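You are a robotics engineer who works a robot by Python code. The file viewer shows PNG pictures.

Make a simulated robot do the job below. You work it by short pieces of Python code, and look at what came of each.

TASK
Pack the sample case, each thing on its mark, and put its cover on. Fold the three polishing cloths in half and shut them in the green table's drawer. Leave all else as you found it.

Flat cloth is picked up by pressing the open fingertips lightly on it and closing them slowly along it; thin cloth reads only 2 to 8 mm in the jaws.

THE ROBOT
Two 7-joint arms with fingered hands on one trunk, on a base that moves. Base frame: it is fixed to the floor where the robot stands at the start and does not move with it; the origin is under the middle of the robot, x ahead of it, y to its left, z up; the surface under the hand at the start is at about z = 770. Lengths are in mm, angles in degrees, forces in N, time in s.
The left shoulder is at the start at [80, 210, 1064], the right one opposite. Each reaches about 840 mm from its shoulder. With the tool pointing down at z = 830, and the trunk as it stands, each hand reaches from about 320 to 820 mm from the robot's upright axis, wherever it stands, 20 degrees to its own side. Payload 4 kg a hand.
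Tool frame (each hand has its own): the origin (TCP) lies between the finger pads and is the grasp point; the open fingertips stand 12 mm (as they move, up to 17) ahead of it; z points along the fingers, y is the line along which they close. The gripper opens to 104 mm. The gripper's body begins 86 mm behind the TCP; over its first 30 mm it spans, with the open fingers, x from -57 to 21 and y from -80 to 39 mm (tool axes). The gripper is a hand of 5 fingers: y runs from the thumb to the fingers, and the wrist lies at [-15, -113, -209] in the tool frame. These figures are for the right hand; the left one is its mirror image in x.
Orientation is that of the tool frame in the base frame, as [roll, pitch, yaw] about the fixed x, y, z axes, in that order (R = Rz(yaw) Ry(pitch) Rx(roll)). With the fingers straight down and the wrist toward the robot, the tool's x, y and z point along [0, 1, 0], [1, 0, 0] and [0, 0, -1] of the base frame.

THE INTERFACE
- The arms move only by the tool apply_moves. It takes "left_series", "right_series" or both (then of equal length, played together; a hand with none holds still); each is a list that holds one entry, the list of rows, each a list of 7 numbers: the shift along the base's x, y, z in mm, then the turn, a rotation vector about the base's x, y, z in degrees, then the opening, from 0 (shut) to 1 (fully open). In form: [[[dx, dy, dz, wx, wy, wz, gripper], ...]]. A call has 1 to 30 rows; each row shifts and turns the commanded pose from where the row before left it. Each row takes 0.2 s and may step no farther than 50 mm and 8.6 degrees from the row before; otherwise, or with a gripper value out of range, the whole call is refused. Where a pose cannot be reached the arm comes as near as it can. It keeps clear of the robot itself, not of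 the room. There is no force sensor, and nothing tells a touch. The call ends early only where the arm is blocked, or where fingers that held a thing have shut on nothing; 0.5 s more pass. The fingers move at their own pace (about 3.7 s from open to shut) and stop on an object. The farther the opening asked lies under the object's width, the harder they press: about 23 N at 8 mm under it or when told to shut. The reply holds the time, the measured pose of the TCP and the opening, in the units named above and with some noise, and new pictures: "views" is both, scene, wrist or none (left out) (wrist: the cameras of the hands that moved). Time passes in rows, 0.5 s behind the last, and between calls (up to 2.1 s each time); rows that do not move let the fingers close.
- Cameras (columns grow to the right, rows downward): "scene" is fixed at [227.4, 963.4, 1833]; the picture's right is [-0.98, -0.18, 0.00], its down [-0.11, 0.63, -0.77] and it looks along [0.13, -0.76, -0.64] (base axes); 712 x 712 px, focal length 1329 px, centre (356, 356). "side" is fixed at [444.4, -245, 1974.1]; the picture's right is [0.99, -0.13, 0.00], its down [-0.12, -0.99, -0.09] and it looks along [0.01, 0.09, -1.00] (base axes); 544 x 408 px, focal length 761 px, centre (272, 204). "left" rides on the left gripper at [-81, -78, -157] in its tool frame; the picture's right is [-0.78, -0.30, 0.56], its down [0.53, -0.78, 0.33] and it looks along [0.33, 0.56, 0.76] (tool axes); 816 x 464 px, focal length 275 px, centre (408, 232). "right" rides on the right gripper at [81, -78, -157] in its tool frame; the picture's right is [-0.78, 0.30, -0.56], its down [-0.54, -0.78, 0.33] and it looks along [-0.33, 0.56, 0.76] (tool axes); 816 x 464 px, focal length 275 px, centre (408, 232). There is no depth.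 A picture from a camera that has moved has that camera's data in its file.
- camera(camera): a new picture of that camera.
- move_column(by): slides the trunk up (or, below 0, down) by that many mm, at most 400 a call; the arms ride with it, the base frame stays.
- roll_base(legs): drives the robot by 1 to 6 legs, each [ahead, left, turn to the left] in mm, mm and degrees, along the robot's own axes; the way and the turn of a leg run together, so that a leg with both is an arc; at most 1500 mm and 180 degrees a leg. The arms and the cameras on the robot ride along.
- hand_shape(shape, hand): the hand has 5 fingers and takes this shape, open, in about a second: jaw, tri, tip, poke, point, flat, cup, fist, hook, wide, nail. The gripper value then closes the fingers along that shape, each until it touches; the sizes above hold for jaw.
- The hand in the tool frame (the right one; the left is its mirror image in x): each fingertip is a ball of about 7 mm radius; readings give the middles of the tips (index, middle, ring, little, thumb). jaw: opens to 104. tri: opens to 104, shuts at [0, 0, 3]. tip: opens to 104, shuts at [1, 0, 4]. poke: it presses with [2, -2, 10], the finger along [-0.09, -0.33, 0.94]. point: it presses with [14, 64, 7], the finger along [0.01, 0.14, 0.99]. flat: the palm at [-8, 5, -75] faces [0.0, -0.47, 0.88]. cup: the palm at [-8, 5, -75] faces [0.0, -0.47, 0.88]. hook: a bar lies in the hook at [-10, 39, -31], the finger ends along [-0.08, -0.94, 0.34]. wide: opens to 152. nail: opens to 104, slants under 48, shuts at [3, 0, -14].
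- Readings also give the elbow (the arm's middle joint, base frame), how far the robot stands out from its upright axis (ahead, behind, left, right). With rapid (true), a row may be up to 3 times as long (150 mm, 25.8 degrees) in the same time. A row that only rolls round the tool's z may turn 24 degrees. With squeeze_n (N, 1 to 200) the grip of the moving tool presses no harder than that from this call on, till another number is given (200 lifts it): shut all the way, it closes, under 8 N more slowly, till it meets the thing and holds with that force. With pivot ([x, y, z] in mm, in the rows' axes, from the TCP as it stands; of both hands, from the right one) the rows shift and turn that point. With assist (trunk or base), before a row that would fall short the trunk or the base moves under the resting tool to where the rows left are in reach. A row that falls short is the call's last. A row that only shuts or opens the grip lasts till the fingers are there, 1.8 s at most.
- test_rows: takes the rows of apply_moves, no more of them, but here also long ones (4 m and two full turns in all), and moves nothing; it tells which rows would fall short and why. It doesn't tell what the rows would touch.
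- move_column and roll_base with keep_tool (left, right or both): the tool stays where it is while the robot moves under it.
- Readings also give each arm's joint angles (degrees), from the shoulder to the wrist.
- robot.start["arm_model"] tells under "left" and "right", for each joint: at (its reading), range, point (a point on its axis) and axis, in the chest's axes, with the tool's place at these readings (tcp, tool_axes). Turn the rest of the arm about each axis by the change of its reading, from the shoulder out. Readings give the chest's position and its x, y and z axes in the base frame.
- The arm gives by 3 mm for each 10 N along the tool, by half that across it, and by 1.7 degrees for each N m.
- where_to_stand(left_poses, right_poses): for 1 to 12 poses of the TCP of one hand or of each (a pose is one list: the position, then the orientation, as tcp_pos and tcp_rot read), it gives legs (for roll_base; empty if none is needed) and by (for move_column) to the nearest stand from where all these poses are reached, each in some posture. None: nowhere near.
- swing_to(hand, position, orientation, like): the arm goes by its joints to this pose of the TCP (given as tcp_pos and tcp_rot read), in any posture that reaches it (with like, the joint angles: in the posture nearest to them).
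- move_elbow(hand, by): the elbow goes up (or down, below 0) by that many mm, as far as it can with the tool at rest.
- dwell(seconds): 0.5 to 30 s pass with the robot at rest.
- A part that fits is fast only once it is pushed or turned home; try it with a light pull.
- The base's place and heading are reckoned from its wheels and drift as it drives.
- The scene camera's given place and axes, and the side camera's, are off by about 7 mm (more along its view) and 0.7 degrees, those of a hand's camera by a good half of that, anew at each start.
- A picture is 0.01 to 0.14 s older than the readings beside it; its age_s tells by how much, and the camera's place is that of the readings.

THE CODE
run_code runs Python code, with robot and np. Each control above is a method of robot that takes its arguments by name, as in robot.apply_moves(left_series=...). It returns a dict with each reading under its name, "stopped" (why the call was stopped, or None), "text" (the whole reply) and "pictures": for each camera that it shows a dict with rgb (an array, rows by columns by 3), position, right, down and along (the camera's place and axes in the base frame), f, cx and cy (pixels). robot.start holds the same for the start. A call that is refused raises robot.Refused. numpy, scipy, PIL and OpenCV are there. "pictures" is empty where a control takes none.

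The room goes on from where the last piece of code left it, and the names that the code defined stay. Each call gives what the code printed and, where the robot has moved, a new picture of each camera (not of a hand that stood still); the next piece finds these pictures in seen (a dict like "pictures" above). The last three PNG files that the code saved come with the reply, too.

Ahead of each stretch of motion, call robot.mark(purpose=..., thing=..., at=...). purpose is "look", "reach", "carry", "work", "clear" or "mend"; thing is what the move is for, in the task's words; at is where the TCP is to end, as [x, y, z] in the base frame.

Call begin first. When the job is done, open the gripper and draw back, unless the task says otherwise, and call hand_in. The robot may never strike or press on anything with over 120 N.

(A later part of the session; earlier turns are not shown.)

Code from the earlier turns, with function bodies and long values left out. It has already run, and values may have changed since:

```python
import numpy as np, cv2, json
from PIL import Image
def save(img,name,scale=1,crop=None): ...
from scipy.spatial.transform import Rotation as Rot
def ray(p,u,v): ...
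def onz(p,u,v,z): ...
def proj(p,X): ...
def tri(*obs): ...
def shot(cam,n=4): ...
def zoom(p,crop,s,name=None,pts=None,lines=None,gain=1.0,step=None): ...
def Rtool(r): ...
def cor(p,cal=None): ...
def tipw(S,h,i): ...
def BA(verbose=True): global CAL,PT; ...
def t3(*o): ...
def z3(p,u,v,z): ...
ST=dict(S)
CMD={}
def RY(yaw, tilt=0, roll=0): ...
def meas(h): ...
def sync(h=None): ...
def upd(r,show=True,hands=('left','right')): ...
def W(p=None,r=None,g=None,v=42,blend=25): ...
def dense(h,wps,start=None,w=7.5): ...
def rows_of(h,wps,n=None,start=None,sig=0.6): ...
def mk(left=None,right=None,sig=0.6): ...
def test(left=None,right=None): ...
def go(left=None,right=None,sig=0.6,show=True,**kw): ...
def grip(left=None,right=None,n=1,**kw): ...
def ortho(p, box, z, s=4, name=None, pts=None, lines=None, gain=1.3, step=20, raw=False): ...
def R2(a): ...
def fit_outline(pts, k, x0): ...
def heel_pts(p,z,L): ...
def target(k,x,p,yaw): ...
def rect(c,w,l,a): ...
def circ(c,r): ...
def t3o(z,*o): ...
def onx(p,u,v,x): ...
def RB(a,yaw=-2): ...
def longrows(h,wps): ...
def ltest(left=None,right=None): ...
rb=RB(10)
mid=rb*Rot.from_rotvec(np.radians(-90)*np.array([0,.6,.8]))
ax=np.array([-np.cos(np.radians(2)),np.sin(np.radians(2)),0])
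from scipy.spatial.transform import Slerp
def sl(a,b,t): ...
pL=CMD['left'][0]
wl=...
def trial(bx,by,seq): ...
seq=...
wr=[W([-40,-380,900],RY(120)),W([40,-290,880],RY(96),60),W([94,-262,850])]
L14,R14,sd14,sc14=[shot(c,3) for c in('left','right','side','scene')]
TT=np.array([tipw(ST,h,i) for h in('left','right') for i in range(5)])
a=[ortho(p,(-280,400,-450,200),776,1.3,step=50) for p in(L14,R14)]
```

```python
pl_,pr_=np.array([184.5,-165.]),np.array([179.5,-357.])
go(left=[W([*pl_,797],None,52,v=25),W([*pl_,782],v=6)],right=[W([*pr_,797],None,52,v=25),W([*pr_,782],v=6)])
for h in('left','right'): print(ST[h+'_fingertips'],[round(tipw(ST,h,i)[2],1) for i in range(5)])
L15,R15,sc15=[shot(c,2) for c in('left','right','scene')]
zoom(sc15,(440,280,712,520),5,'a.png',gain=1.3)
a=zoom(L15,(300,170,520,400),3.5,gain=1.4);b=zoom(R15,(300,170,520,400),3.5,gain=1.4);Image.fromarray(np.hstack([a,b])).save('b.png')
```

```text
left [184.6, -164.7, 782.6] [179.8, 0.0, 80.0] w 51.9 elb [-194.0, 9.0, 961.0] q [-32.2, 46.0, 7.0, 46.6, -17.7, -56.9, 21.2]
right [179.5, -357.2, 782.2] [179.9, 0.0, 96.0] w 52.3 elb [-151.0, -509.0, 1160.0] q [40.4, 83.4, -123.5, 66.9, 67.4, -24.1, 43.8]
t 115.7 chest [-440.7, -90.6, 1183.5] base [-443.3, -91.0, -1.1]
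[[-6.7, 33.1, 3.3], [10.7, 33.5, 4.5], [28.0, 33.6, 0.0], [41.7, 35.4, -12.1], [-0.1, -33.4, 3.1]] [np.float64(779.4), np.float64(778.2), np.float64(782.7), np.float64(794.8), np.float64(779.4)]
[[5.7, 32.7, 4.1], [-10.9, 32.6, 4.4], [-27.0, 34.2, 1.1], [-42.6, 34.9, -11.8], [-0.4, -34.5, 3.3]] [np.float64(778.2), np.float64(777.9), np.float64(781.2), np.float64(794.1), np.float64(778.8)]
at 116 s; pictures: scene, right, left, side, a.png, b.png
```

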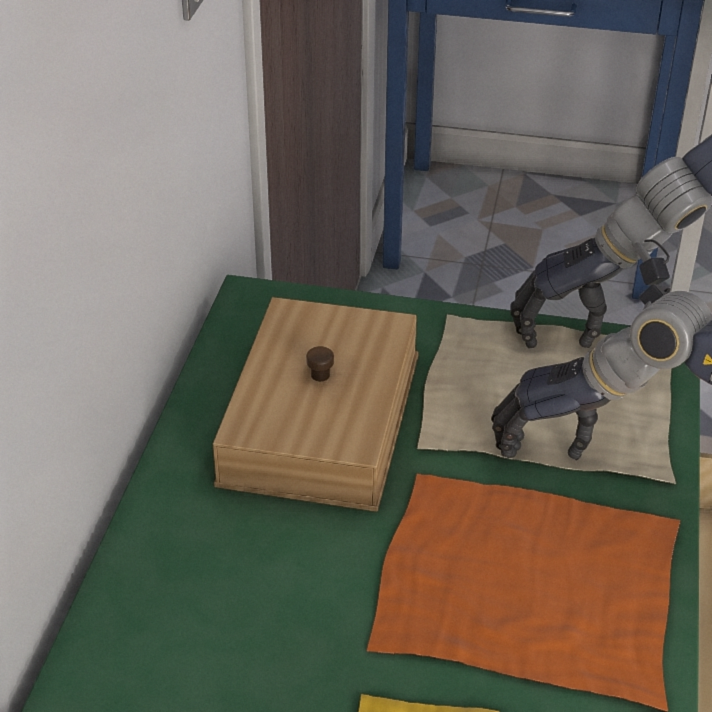

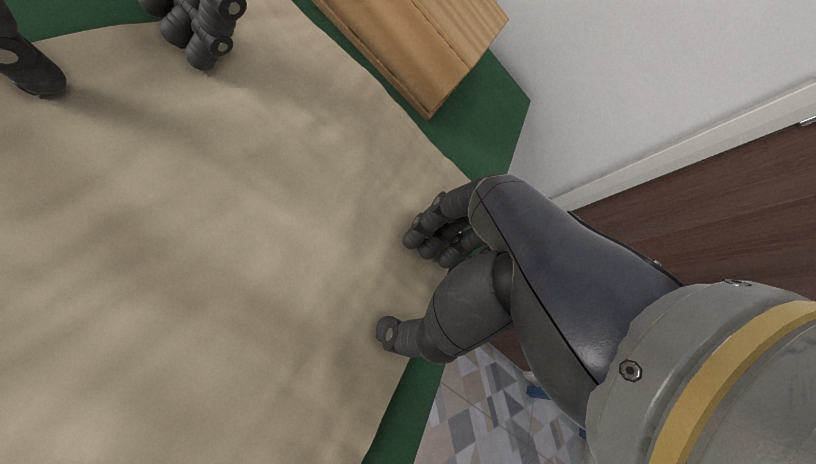

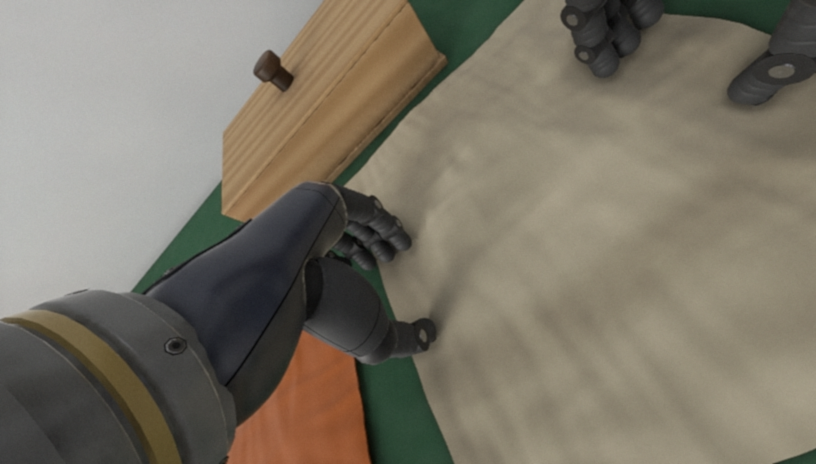

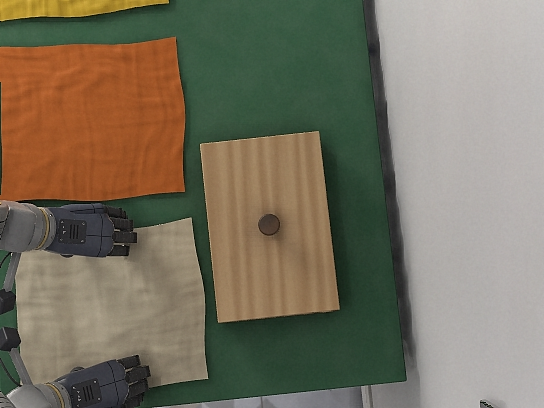

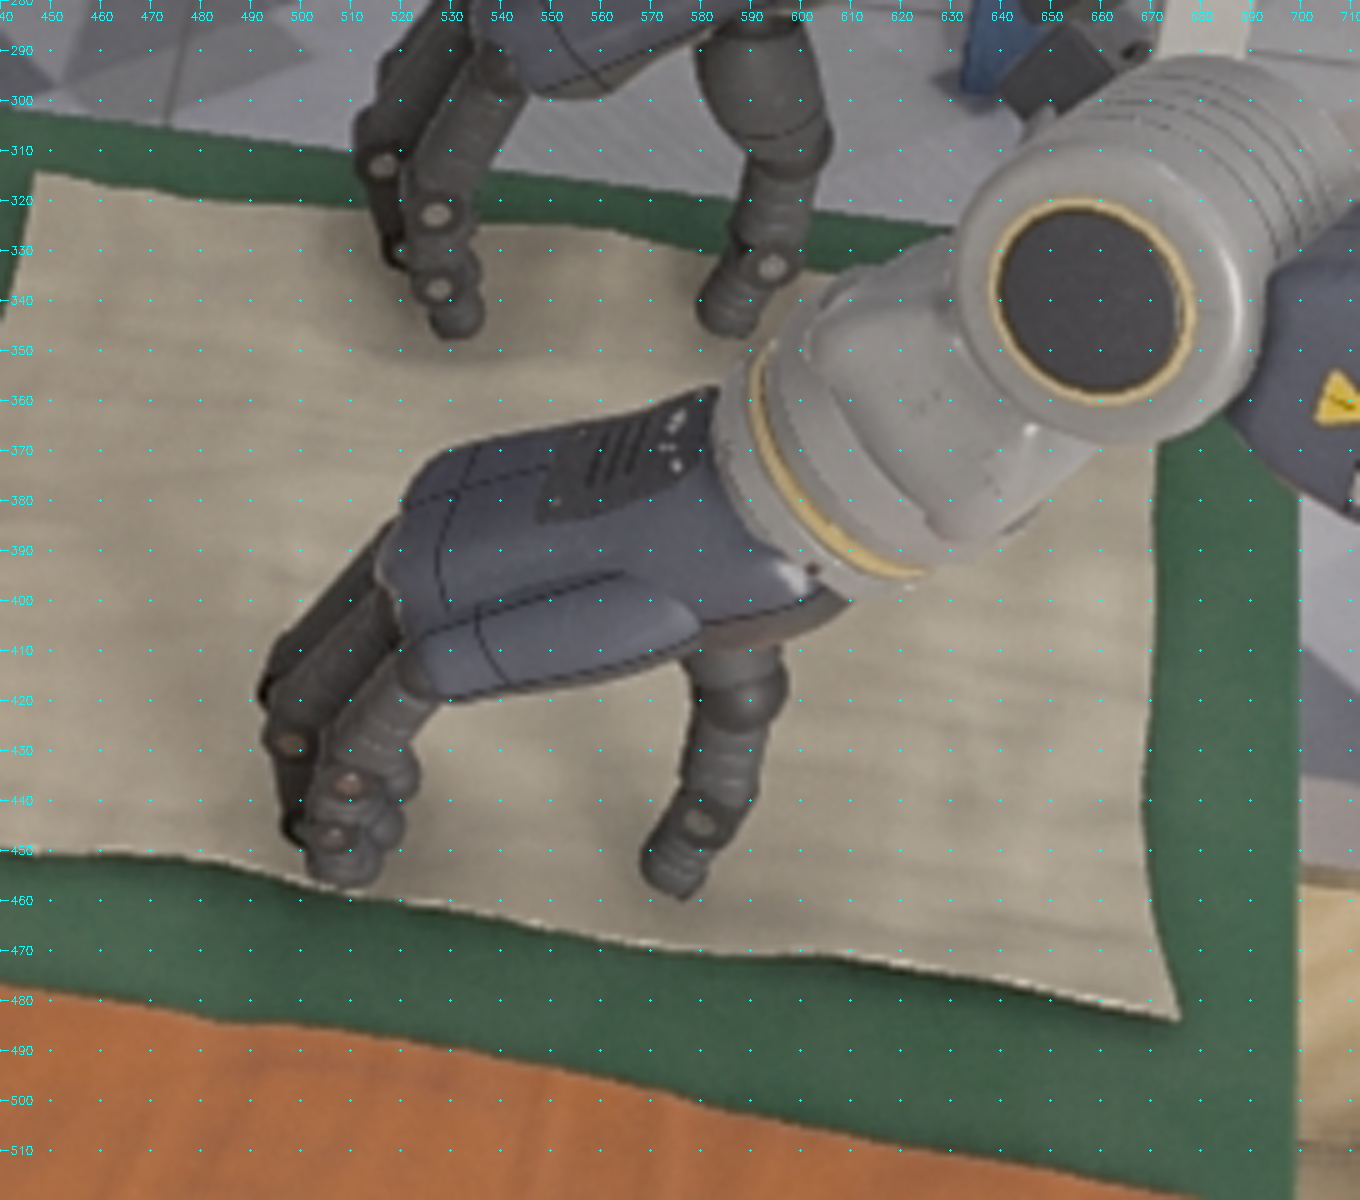

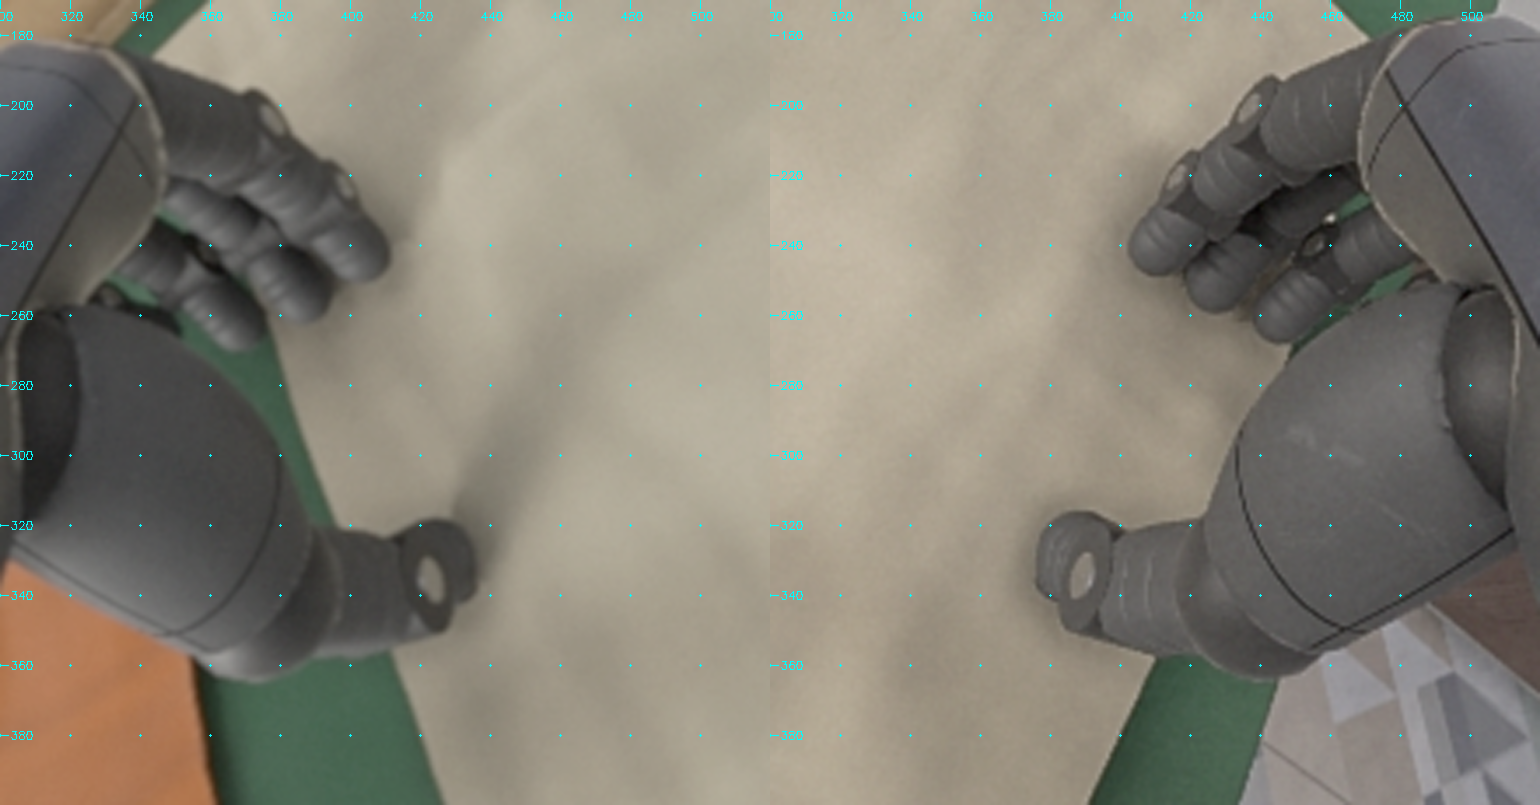

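```python
def pinch(dz=-2,g0=52,n=12,hands=('left','right')):
    rows=[[0,0,dz,0,0,0,g0/104]]+[[0,0,0,0,0,0,g0*(1-(i+1)/n)/104] for i in range(n)]+[[0,0,0,0,0,0,0.]]
    r=robot.apply_moves(**{h+'_series':[rows] for h in hands},squeeze_n=200)
    for h in hands: CMD[h][0]=CMD[h][0]+[0,0,dz];CMD[h][2]=0.
    upd(r,True,hands)
    for h in hands: print(ST[h+'_fingertips'],meas(h)[0]-CMD[h][0])
robot.mark(purpose='work',thing='the beige polishing cloth',at=[182,-165,780])
pinch()
L15,R15,sc15=[shot(c,2) for c in('left','right','scene')]
zoom(sc15,(410,280,712,520),4.5,'a.png',gain=1.3)
a=zoom(L15,(300,170,520,400),3.5,gain=1.4);b=zoom(R15,(300,170,520,400),3.5,gain=1.4);Image.fromarray(np.hstack([a,b])).save('b.png')
```

```text
STOPPED: stopped in row 3 (right hand): the held thing left the tool; the commanded pose is now the measured one
left [185.7, -165.2, 782.7] [179.4, 0.0, 80.0] w 43.3 elb [-193.0, 9.0, 961.0] q [-32.2, 46.0, 6.9, 46.4, -17.9, -56.5, 21.4]
right [180.3, -356.9, 782.0] [179.7, -0.1, 96.0] w 45.6 elb [-151.0, -509.0, 1159.0] q [40.4, 83.2, -123.3, 66.8, 67.0, -24.0, 43.9]
t 117.5 chest [-440.9, -90.7, 1183.4] base [-443.3, -91.0, -1.1]
[[-6.0, 29.1, 3.6], [11.2, 27.6, 4.3], [27.9, 28.3, -0.3], [43.0, 31.2, -12.5], [-0.4, -29.2, 2.9]] [ 1.2 -0.2  2.7]
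[[5.5, 29.8, 2.9], [-10.7, 27.4, 3.1], [-27.4, 29.3, 1.2], [-43.3, 30.9, -11.9], [-0.5, -31.9, 3.2]] [0.8 0.1 2. ]
at 117 s; pictures: scene, right, left, side, a.png, b.png
```

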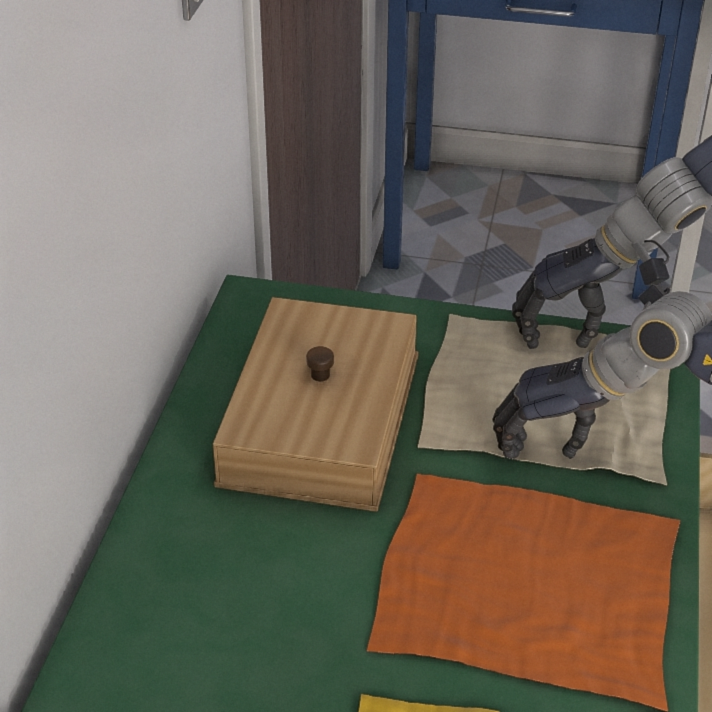

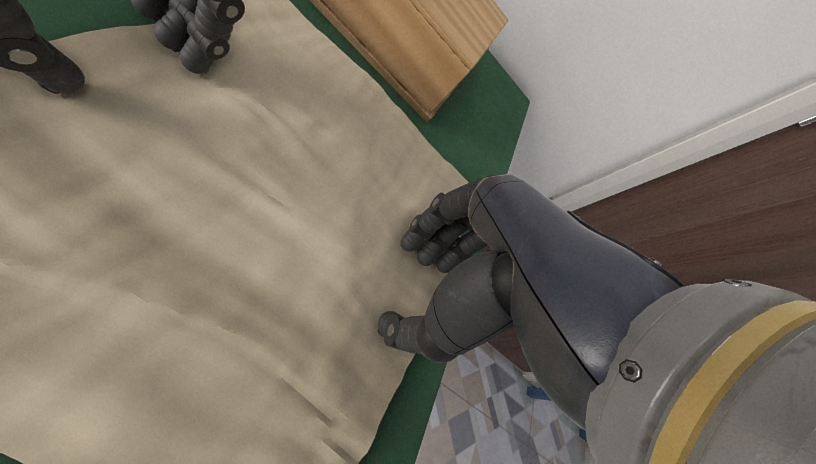

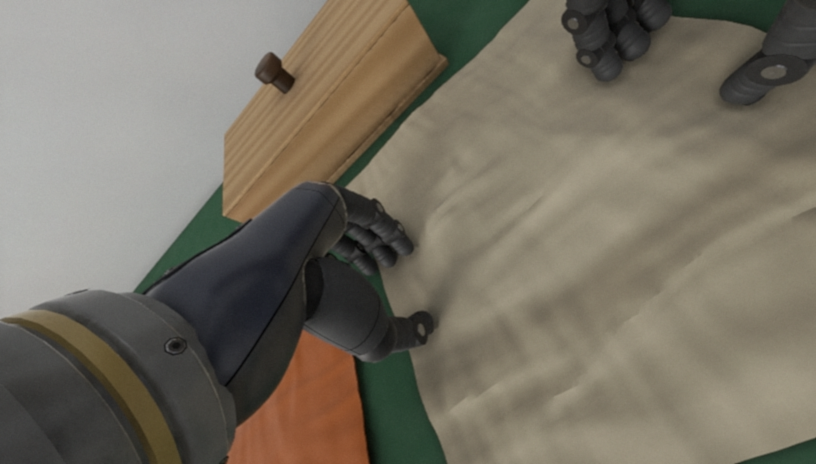

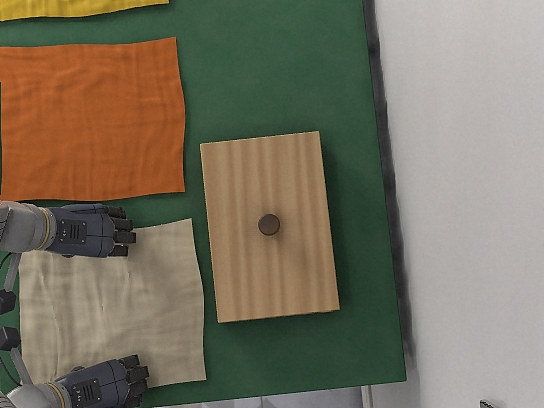

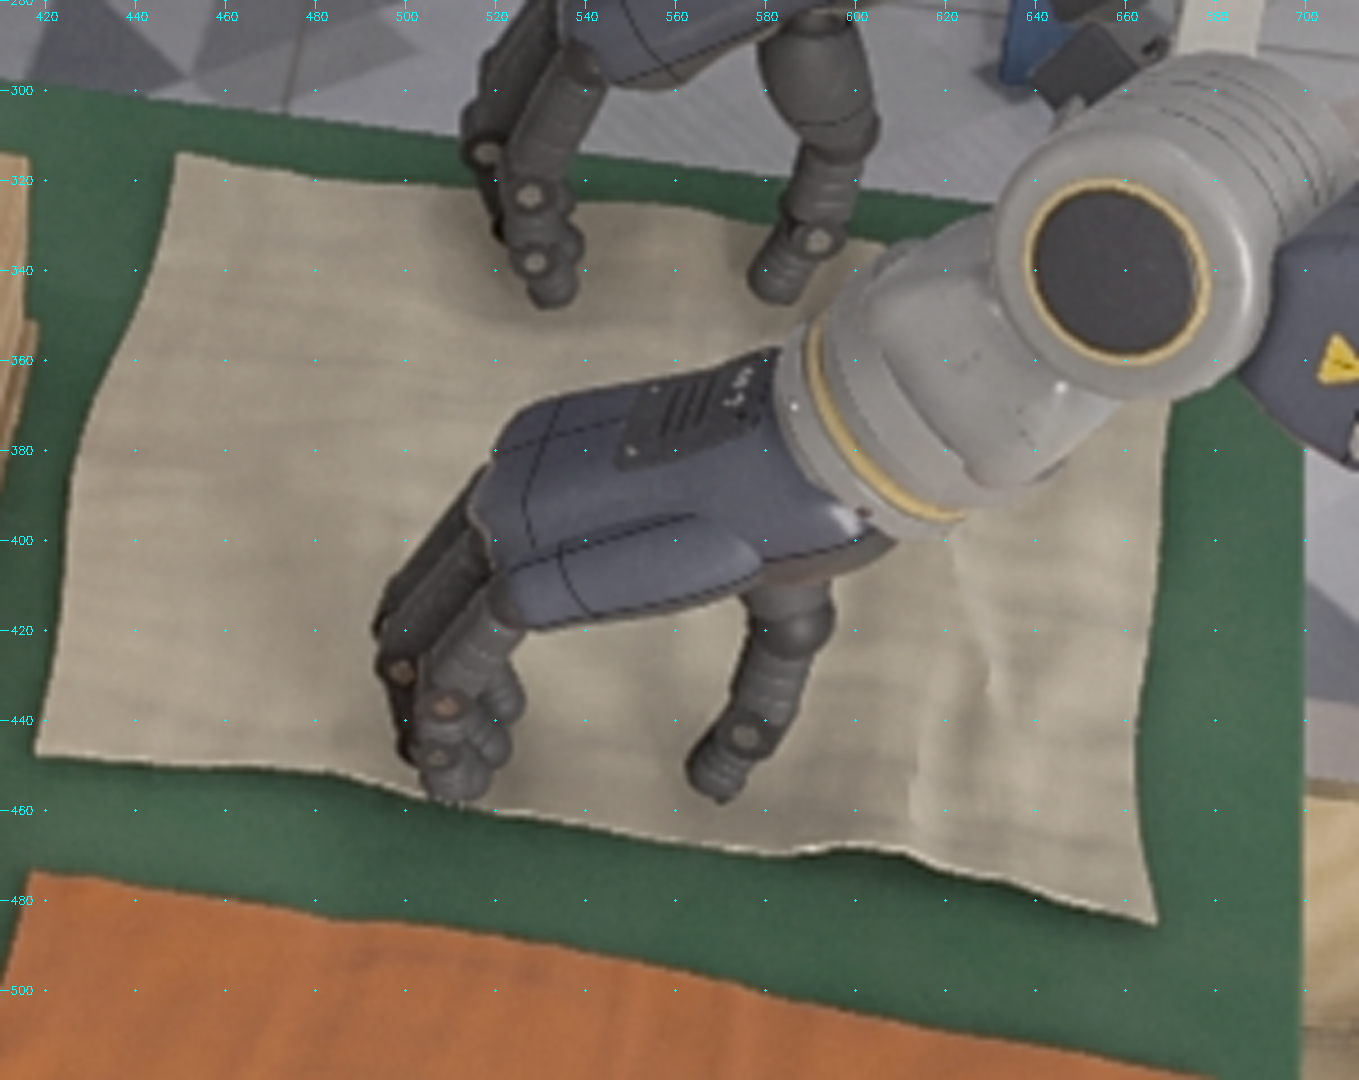

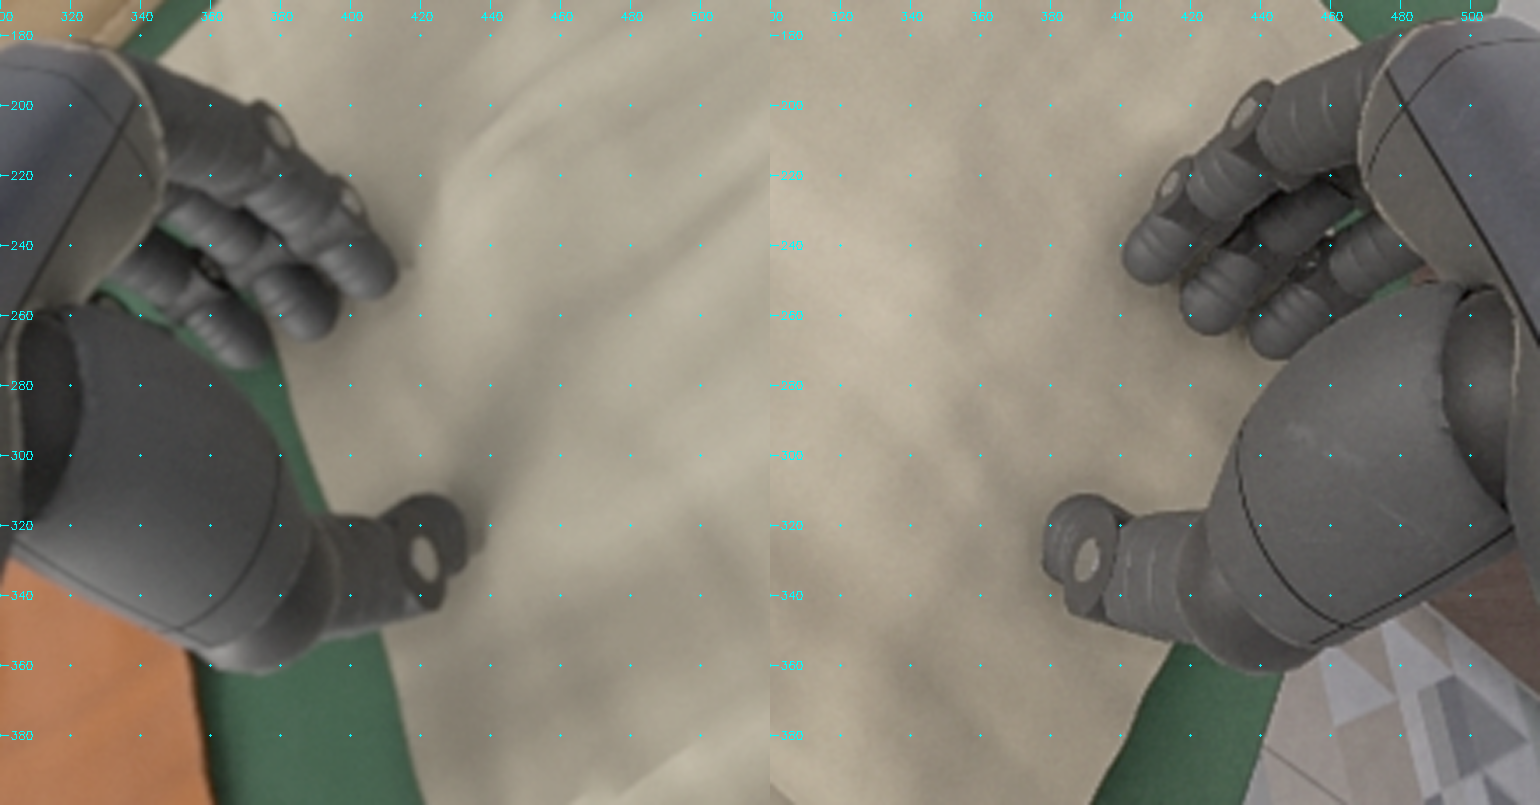

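```python
sync()
def pinch2(dz=-1.2,hands=('left','right')):
    r=robot.apply_moves(**{h+'_series':[[[0,0,dz,0,0,0,0.],[0,0,0,0,0,0,0.],[0,0,0,0,0,0,0.]]] for h in hands},squeeze_n=200)
    for h in hands: CMD[h][0]=CMD[h][0]+[0,0,dz];CMD[h][2]=0.
    upd(r,True,hands)
    for h in hands: print(ST[h+'_fingertips'],meas(h)[0]-CMD[h][0])
    if r['stopped']: sync()
pinch2()
L15,R15,sc15=[shot(c,2) for c in('left','right','scene')]
zoom(sc15,(410,280,712,520),4.5,'a.png',gain=1.3)
a=zoom(L15,(300,170,520,400),3.5,gain=1.4);b=zoom(R15,(300,170,520,400),3.5,gain=1.4);Image.fromarray(np.hstack([a,b])).save('b.png')
```

```text
left [185.3, -165.3, 782.7] [179.4, 0.0, 79.9] w 24.2 elb [-193.0, 9.0, 961.0] q [-32.2, 46.0, 6.9, 46.3, -17.9, -56.4, 21.4]
right [180.3, -356.9, 782.5] [179.9, 0.0, 96.0] w 44.1 elb [-151.0, -508.0, 1159.0] q [40.2, 83.2, -123.3, 66.5, 67.7, -24.1, 43.4]
t 118.6 chest [-441.5, -90.5, 1183.5] base [-443.3, -91.0, -1.1]
[[-6.3, 15.2, 4.3], [10.6, 21.4, 4.0], [28.4, 14.0, -0.1], [43.0, 16.8, -12.4], [-0.2, -21.3, 2.7]] [-0.4 -0.1  1.2]
[[5.9, 27.7, 3.7], [-10.8, 29.4, 3.8], [-27.4, 29.3, 1.2], [-43.3, 30.9, -11.9], [-0.5, -30.7, 2.8]] [0.  0.  1.7]
at 119 s; pictures: scene, left, side, a.png, b.png
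```

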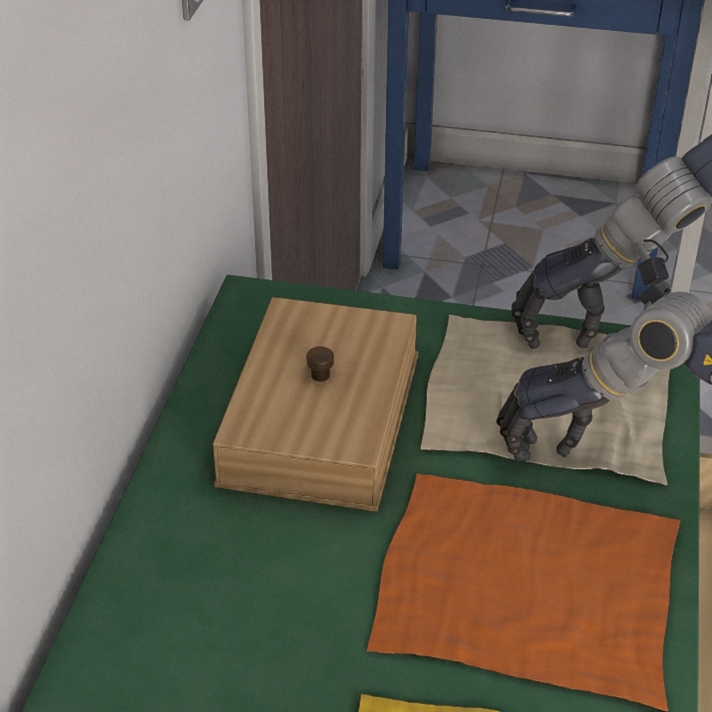

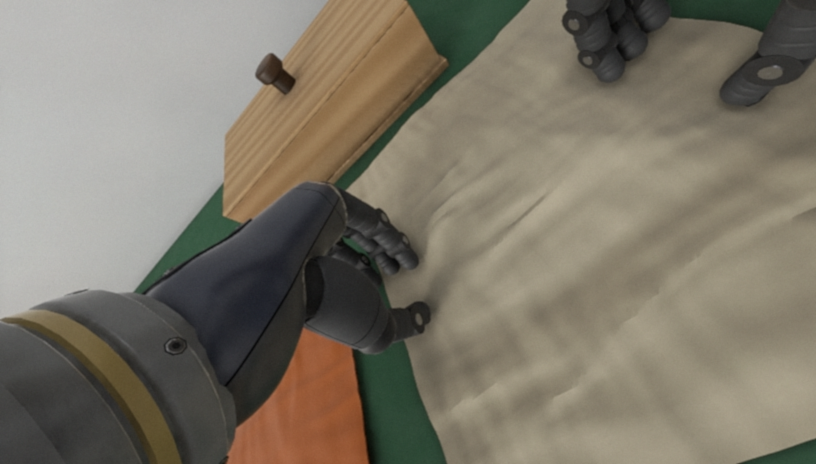

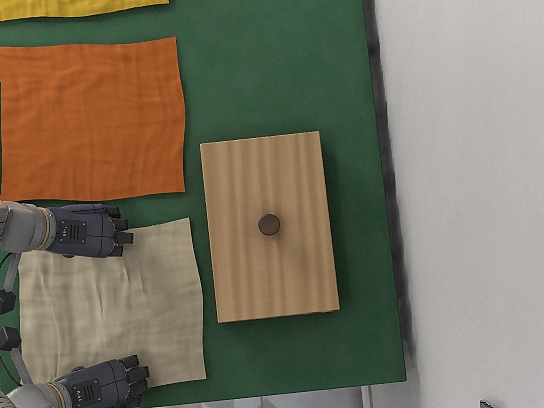

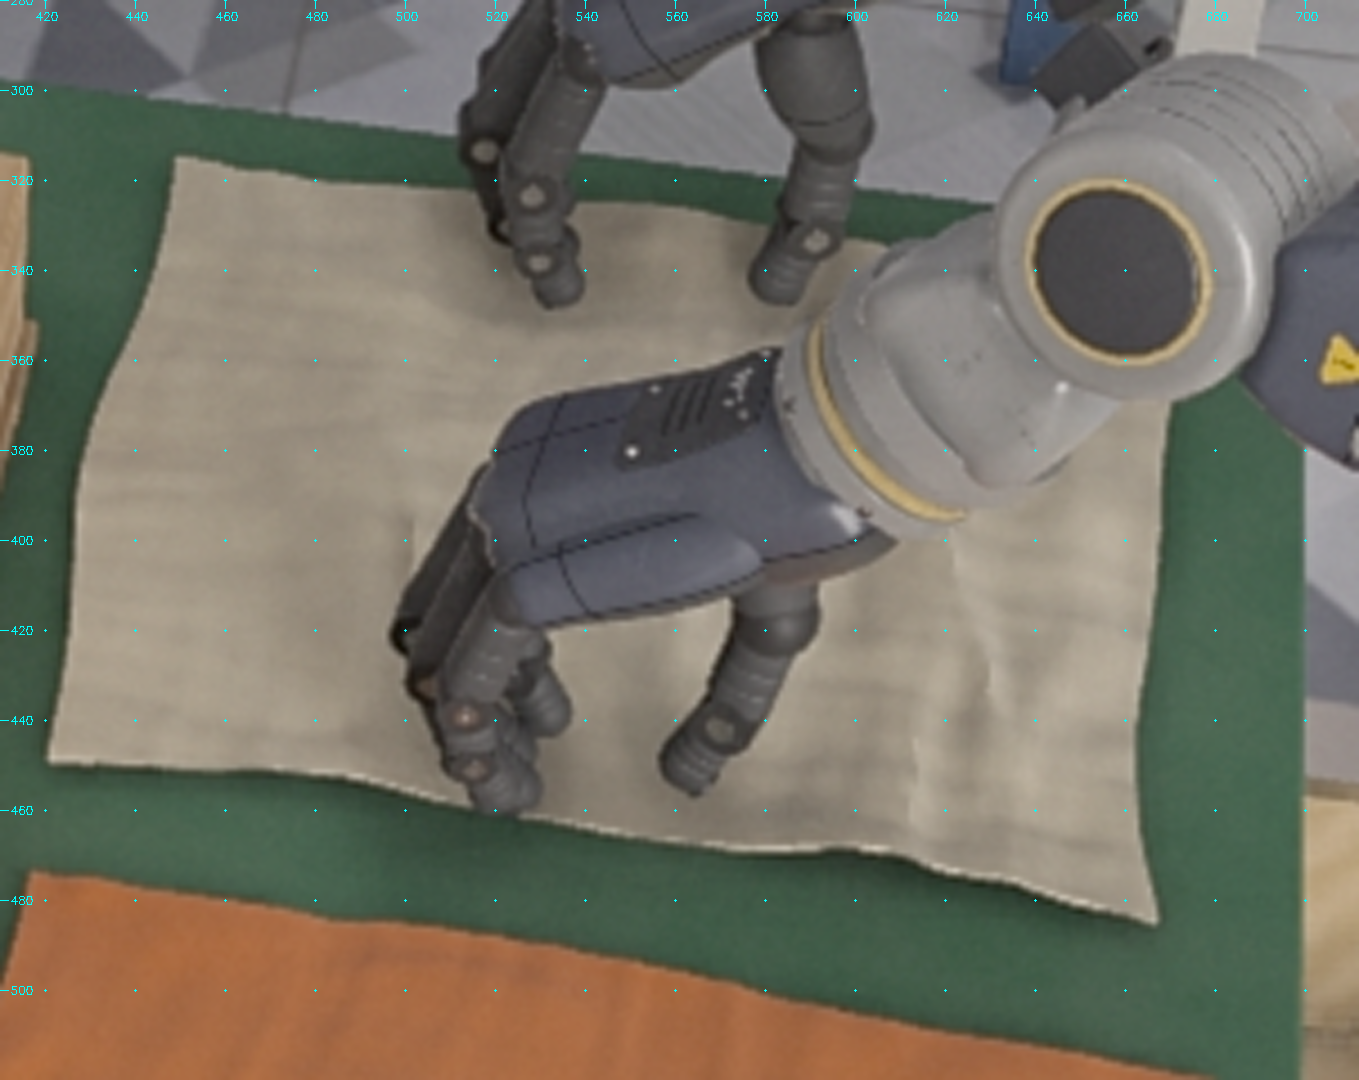

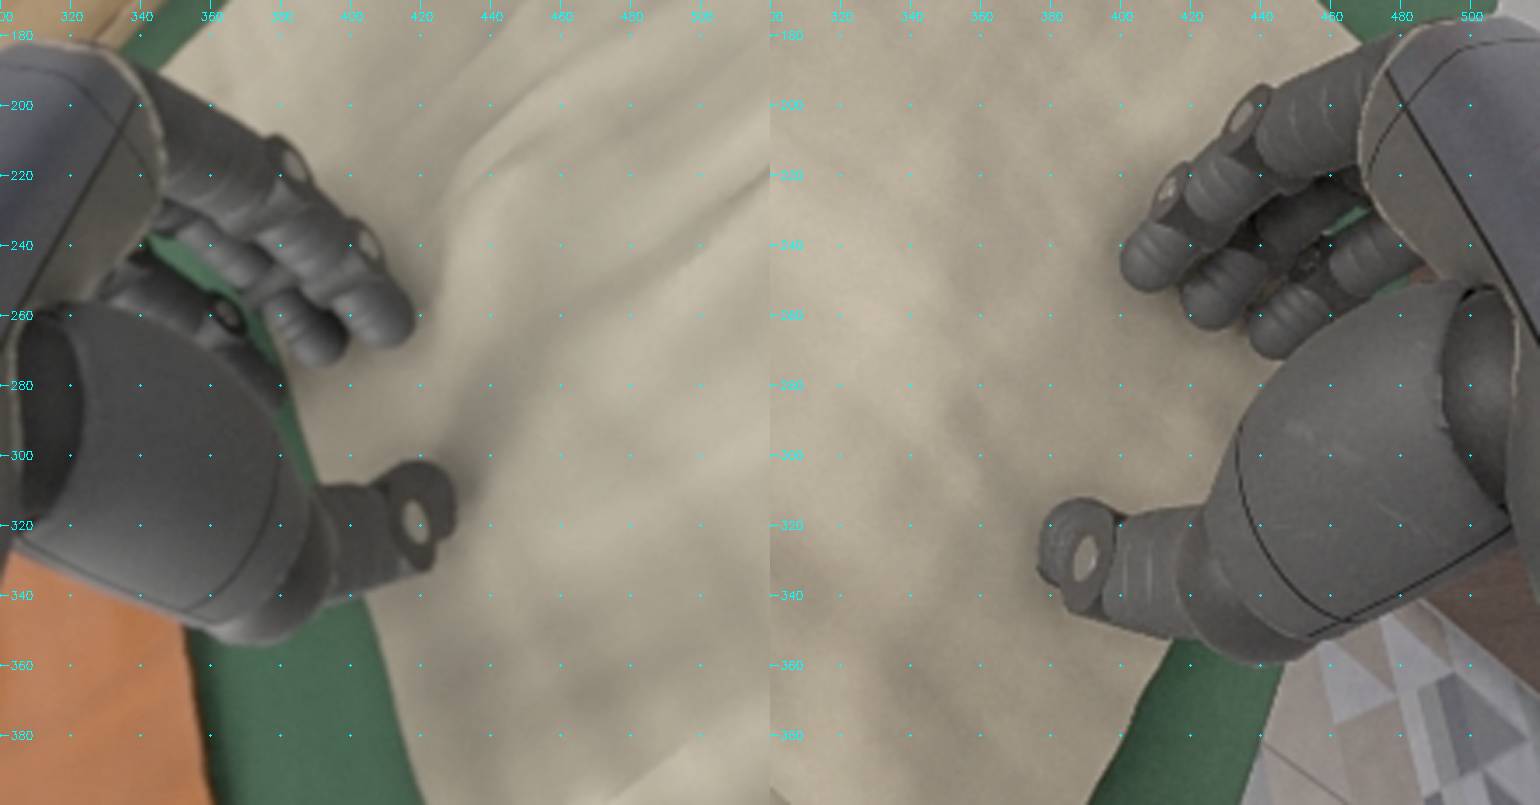

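```python
r=robot.camera(camera='right');print(r['text'])
print({k:v for k,v in r.items() if k not in('pictures','text')})
```

```text
taken
{'stopped': None, 'taken': ''}
at 119 s; pictures: none, as the robot has not moved
```

```python
upd(robot.dwell(seconds=0.5))
for h in('left','right'): print(ST[h+'_fingertips'],meas(h)[0]-CMD[h][0])
```

```text
left [184.1, -165.5, 783.1] [179.7, 0.0, 80.0] w 15.6 elb [-193.0, 8.0, 961.0] q [-32.2, 46.1, 6.9, 46.2, -17.7, -56.8, 21.4]
right [180.0, -356.9, 782.4] [179.8, 0.0, 96.0] w 43.7 elb [-150.0, -508.0, 1159.0] q [40.2, 83.2, -123.3, 66.4, 67.5, -24.0, 43.4]
t 119.1 chest [-442.2, -90.5, 1183.5] base [-443.3, -91.0, -1.1]
[[-5.6, 6.1, 3.8], [10.9, 22.4, 4.1], [27.6, 6.0, 1.3], [43.3, 7.1, -12.2], [0.4, -20.0, 4.2]] [-1.6 -0.3  1.6]
[[5.9, 27.7, 3.7], [-10.9, 29.9, 4.2], [-27.4, 29.3, 1.2], [-43.3, 30.9, -11.9], [0.1, -30.9, 2.9]] [-0.3  0.   1.6]
at 119 s; pictures: scene, left, side
```

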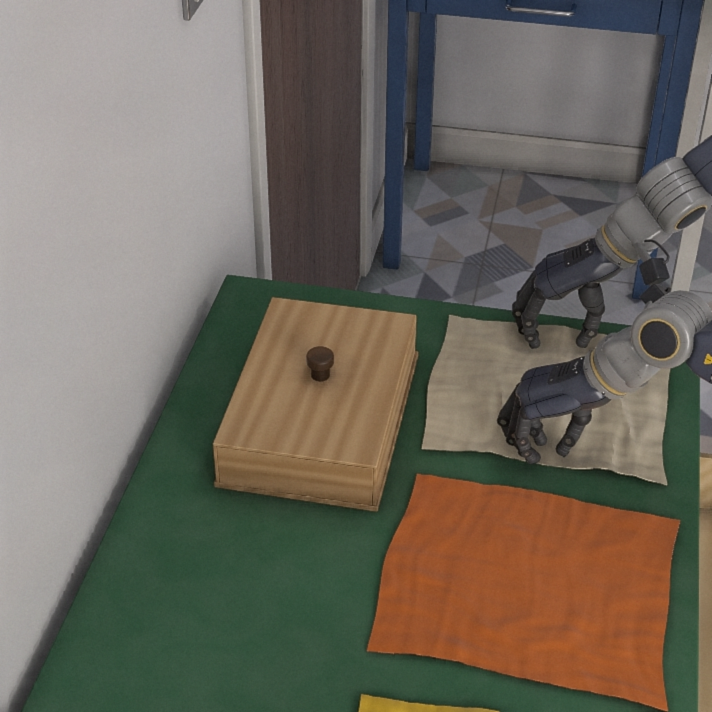

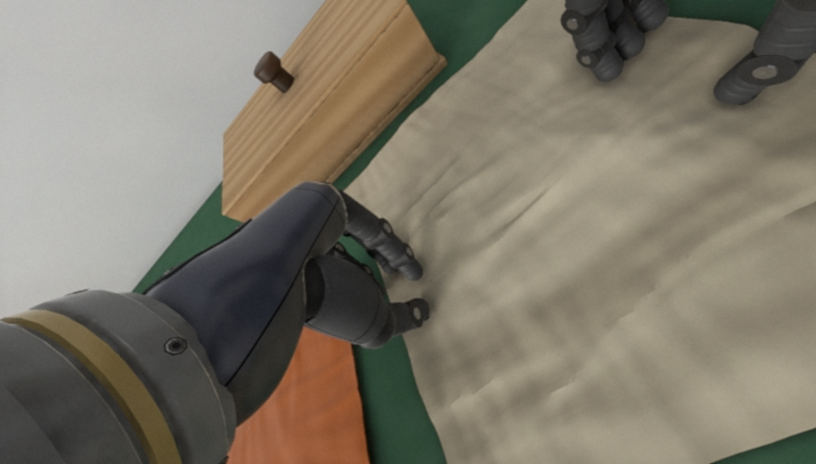

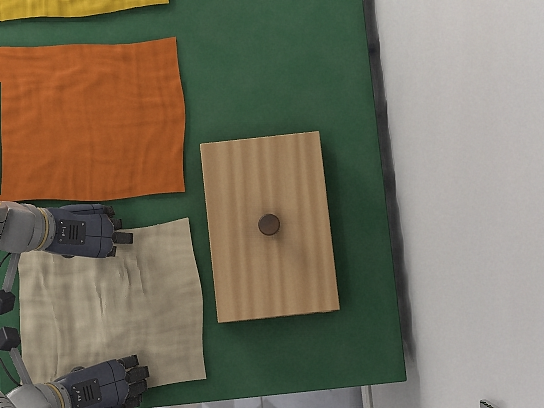

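```python
def ease(dzs,hands=('left','right')):
    r=robot.apply_moves(**{h+'_series':[[[0,0,dz,0,0,0,0.] for dz in dzs]] for h in hands})
    for h in hands: CMD[h][0]=CMD[h][0]+[0,0,sum(dzs)];CMD[h][2]=0.
    upd(r,True,hands)
    for h in hands: print(ST[h+'_fingertips'],meas(h)[0]-CMD[h][0])
    if r['stopped']: sync()
ease([.5,.4,.3,.2,.1,0,0])
L15,R15,sc15=[shot(c,2) for c in('left','right','scene')]
zoom(sc15,(410,280,712,520),4.5,'a.png',gain=1.3)
a=zoom(L15,(300,170,520,400),3.5,gain=1.4);b=zoom(R15,(300,170,520,400),3.5,gain=1.4);Image.fromarray(np.hstack([a,b])).save('b.png')
```

```text
left [186.3, -165.8, 783.5] [179.3, 0.0, 79.9] w 0.0 elb [-193.0, 8.0, 961.0] q [-32.2, 46.0, 6.9, 46.5, -17.9, -56.5, 21.4]
right [180.4, -357.1, 782.1] [179.8, 0.0, 95.9] w 44.5 elb [-151.0, -509.0, 1159.0] q [40.4, 83.3, -123.3, 66.8, 67.2, -24.1, 43.8]
t 121.1 chest [-440.4, -90.8, 1183.5] base [-443.2, -91.1, -1.1]
[[-7.8, 3.3, 3.5], [11.4, 6.6, 5.1], [27.6, -0.1, -1.0], [41.7, 2.8, -12.0], [2.2, -3.6, 3.5]] [ 0.6 -0.6  0.5]
[[5.9, 27.7, 3.7], [-10.7, 28.9, 3.0], [-27.4, 29.3, 1.2], [-43.3, 30.9, -11.9], [0.3, -30.0, 1.4]] [ 0.1 -0.2 -0.2]
at 121 s; pictures: scene, left, side, a.png, b.png
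```

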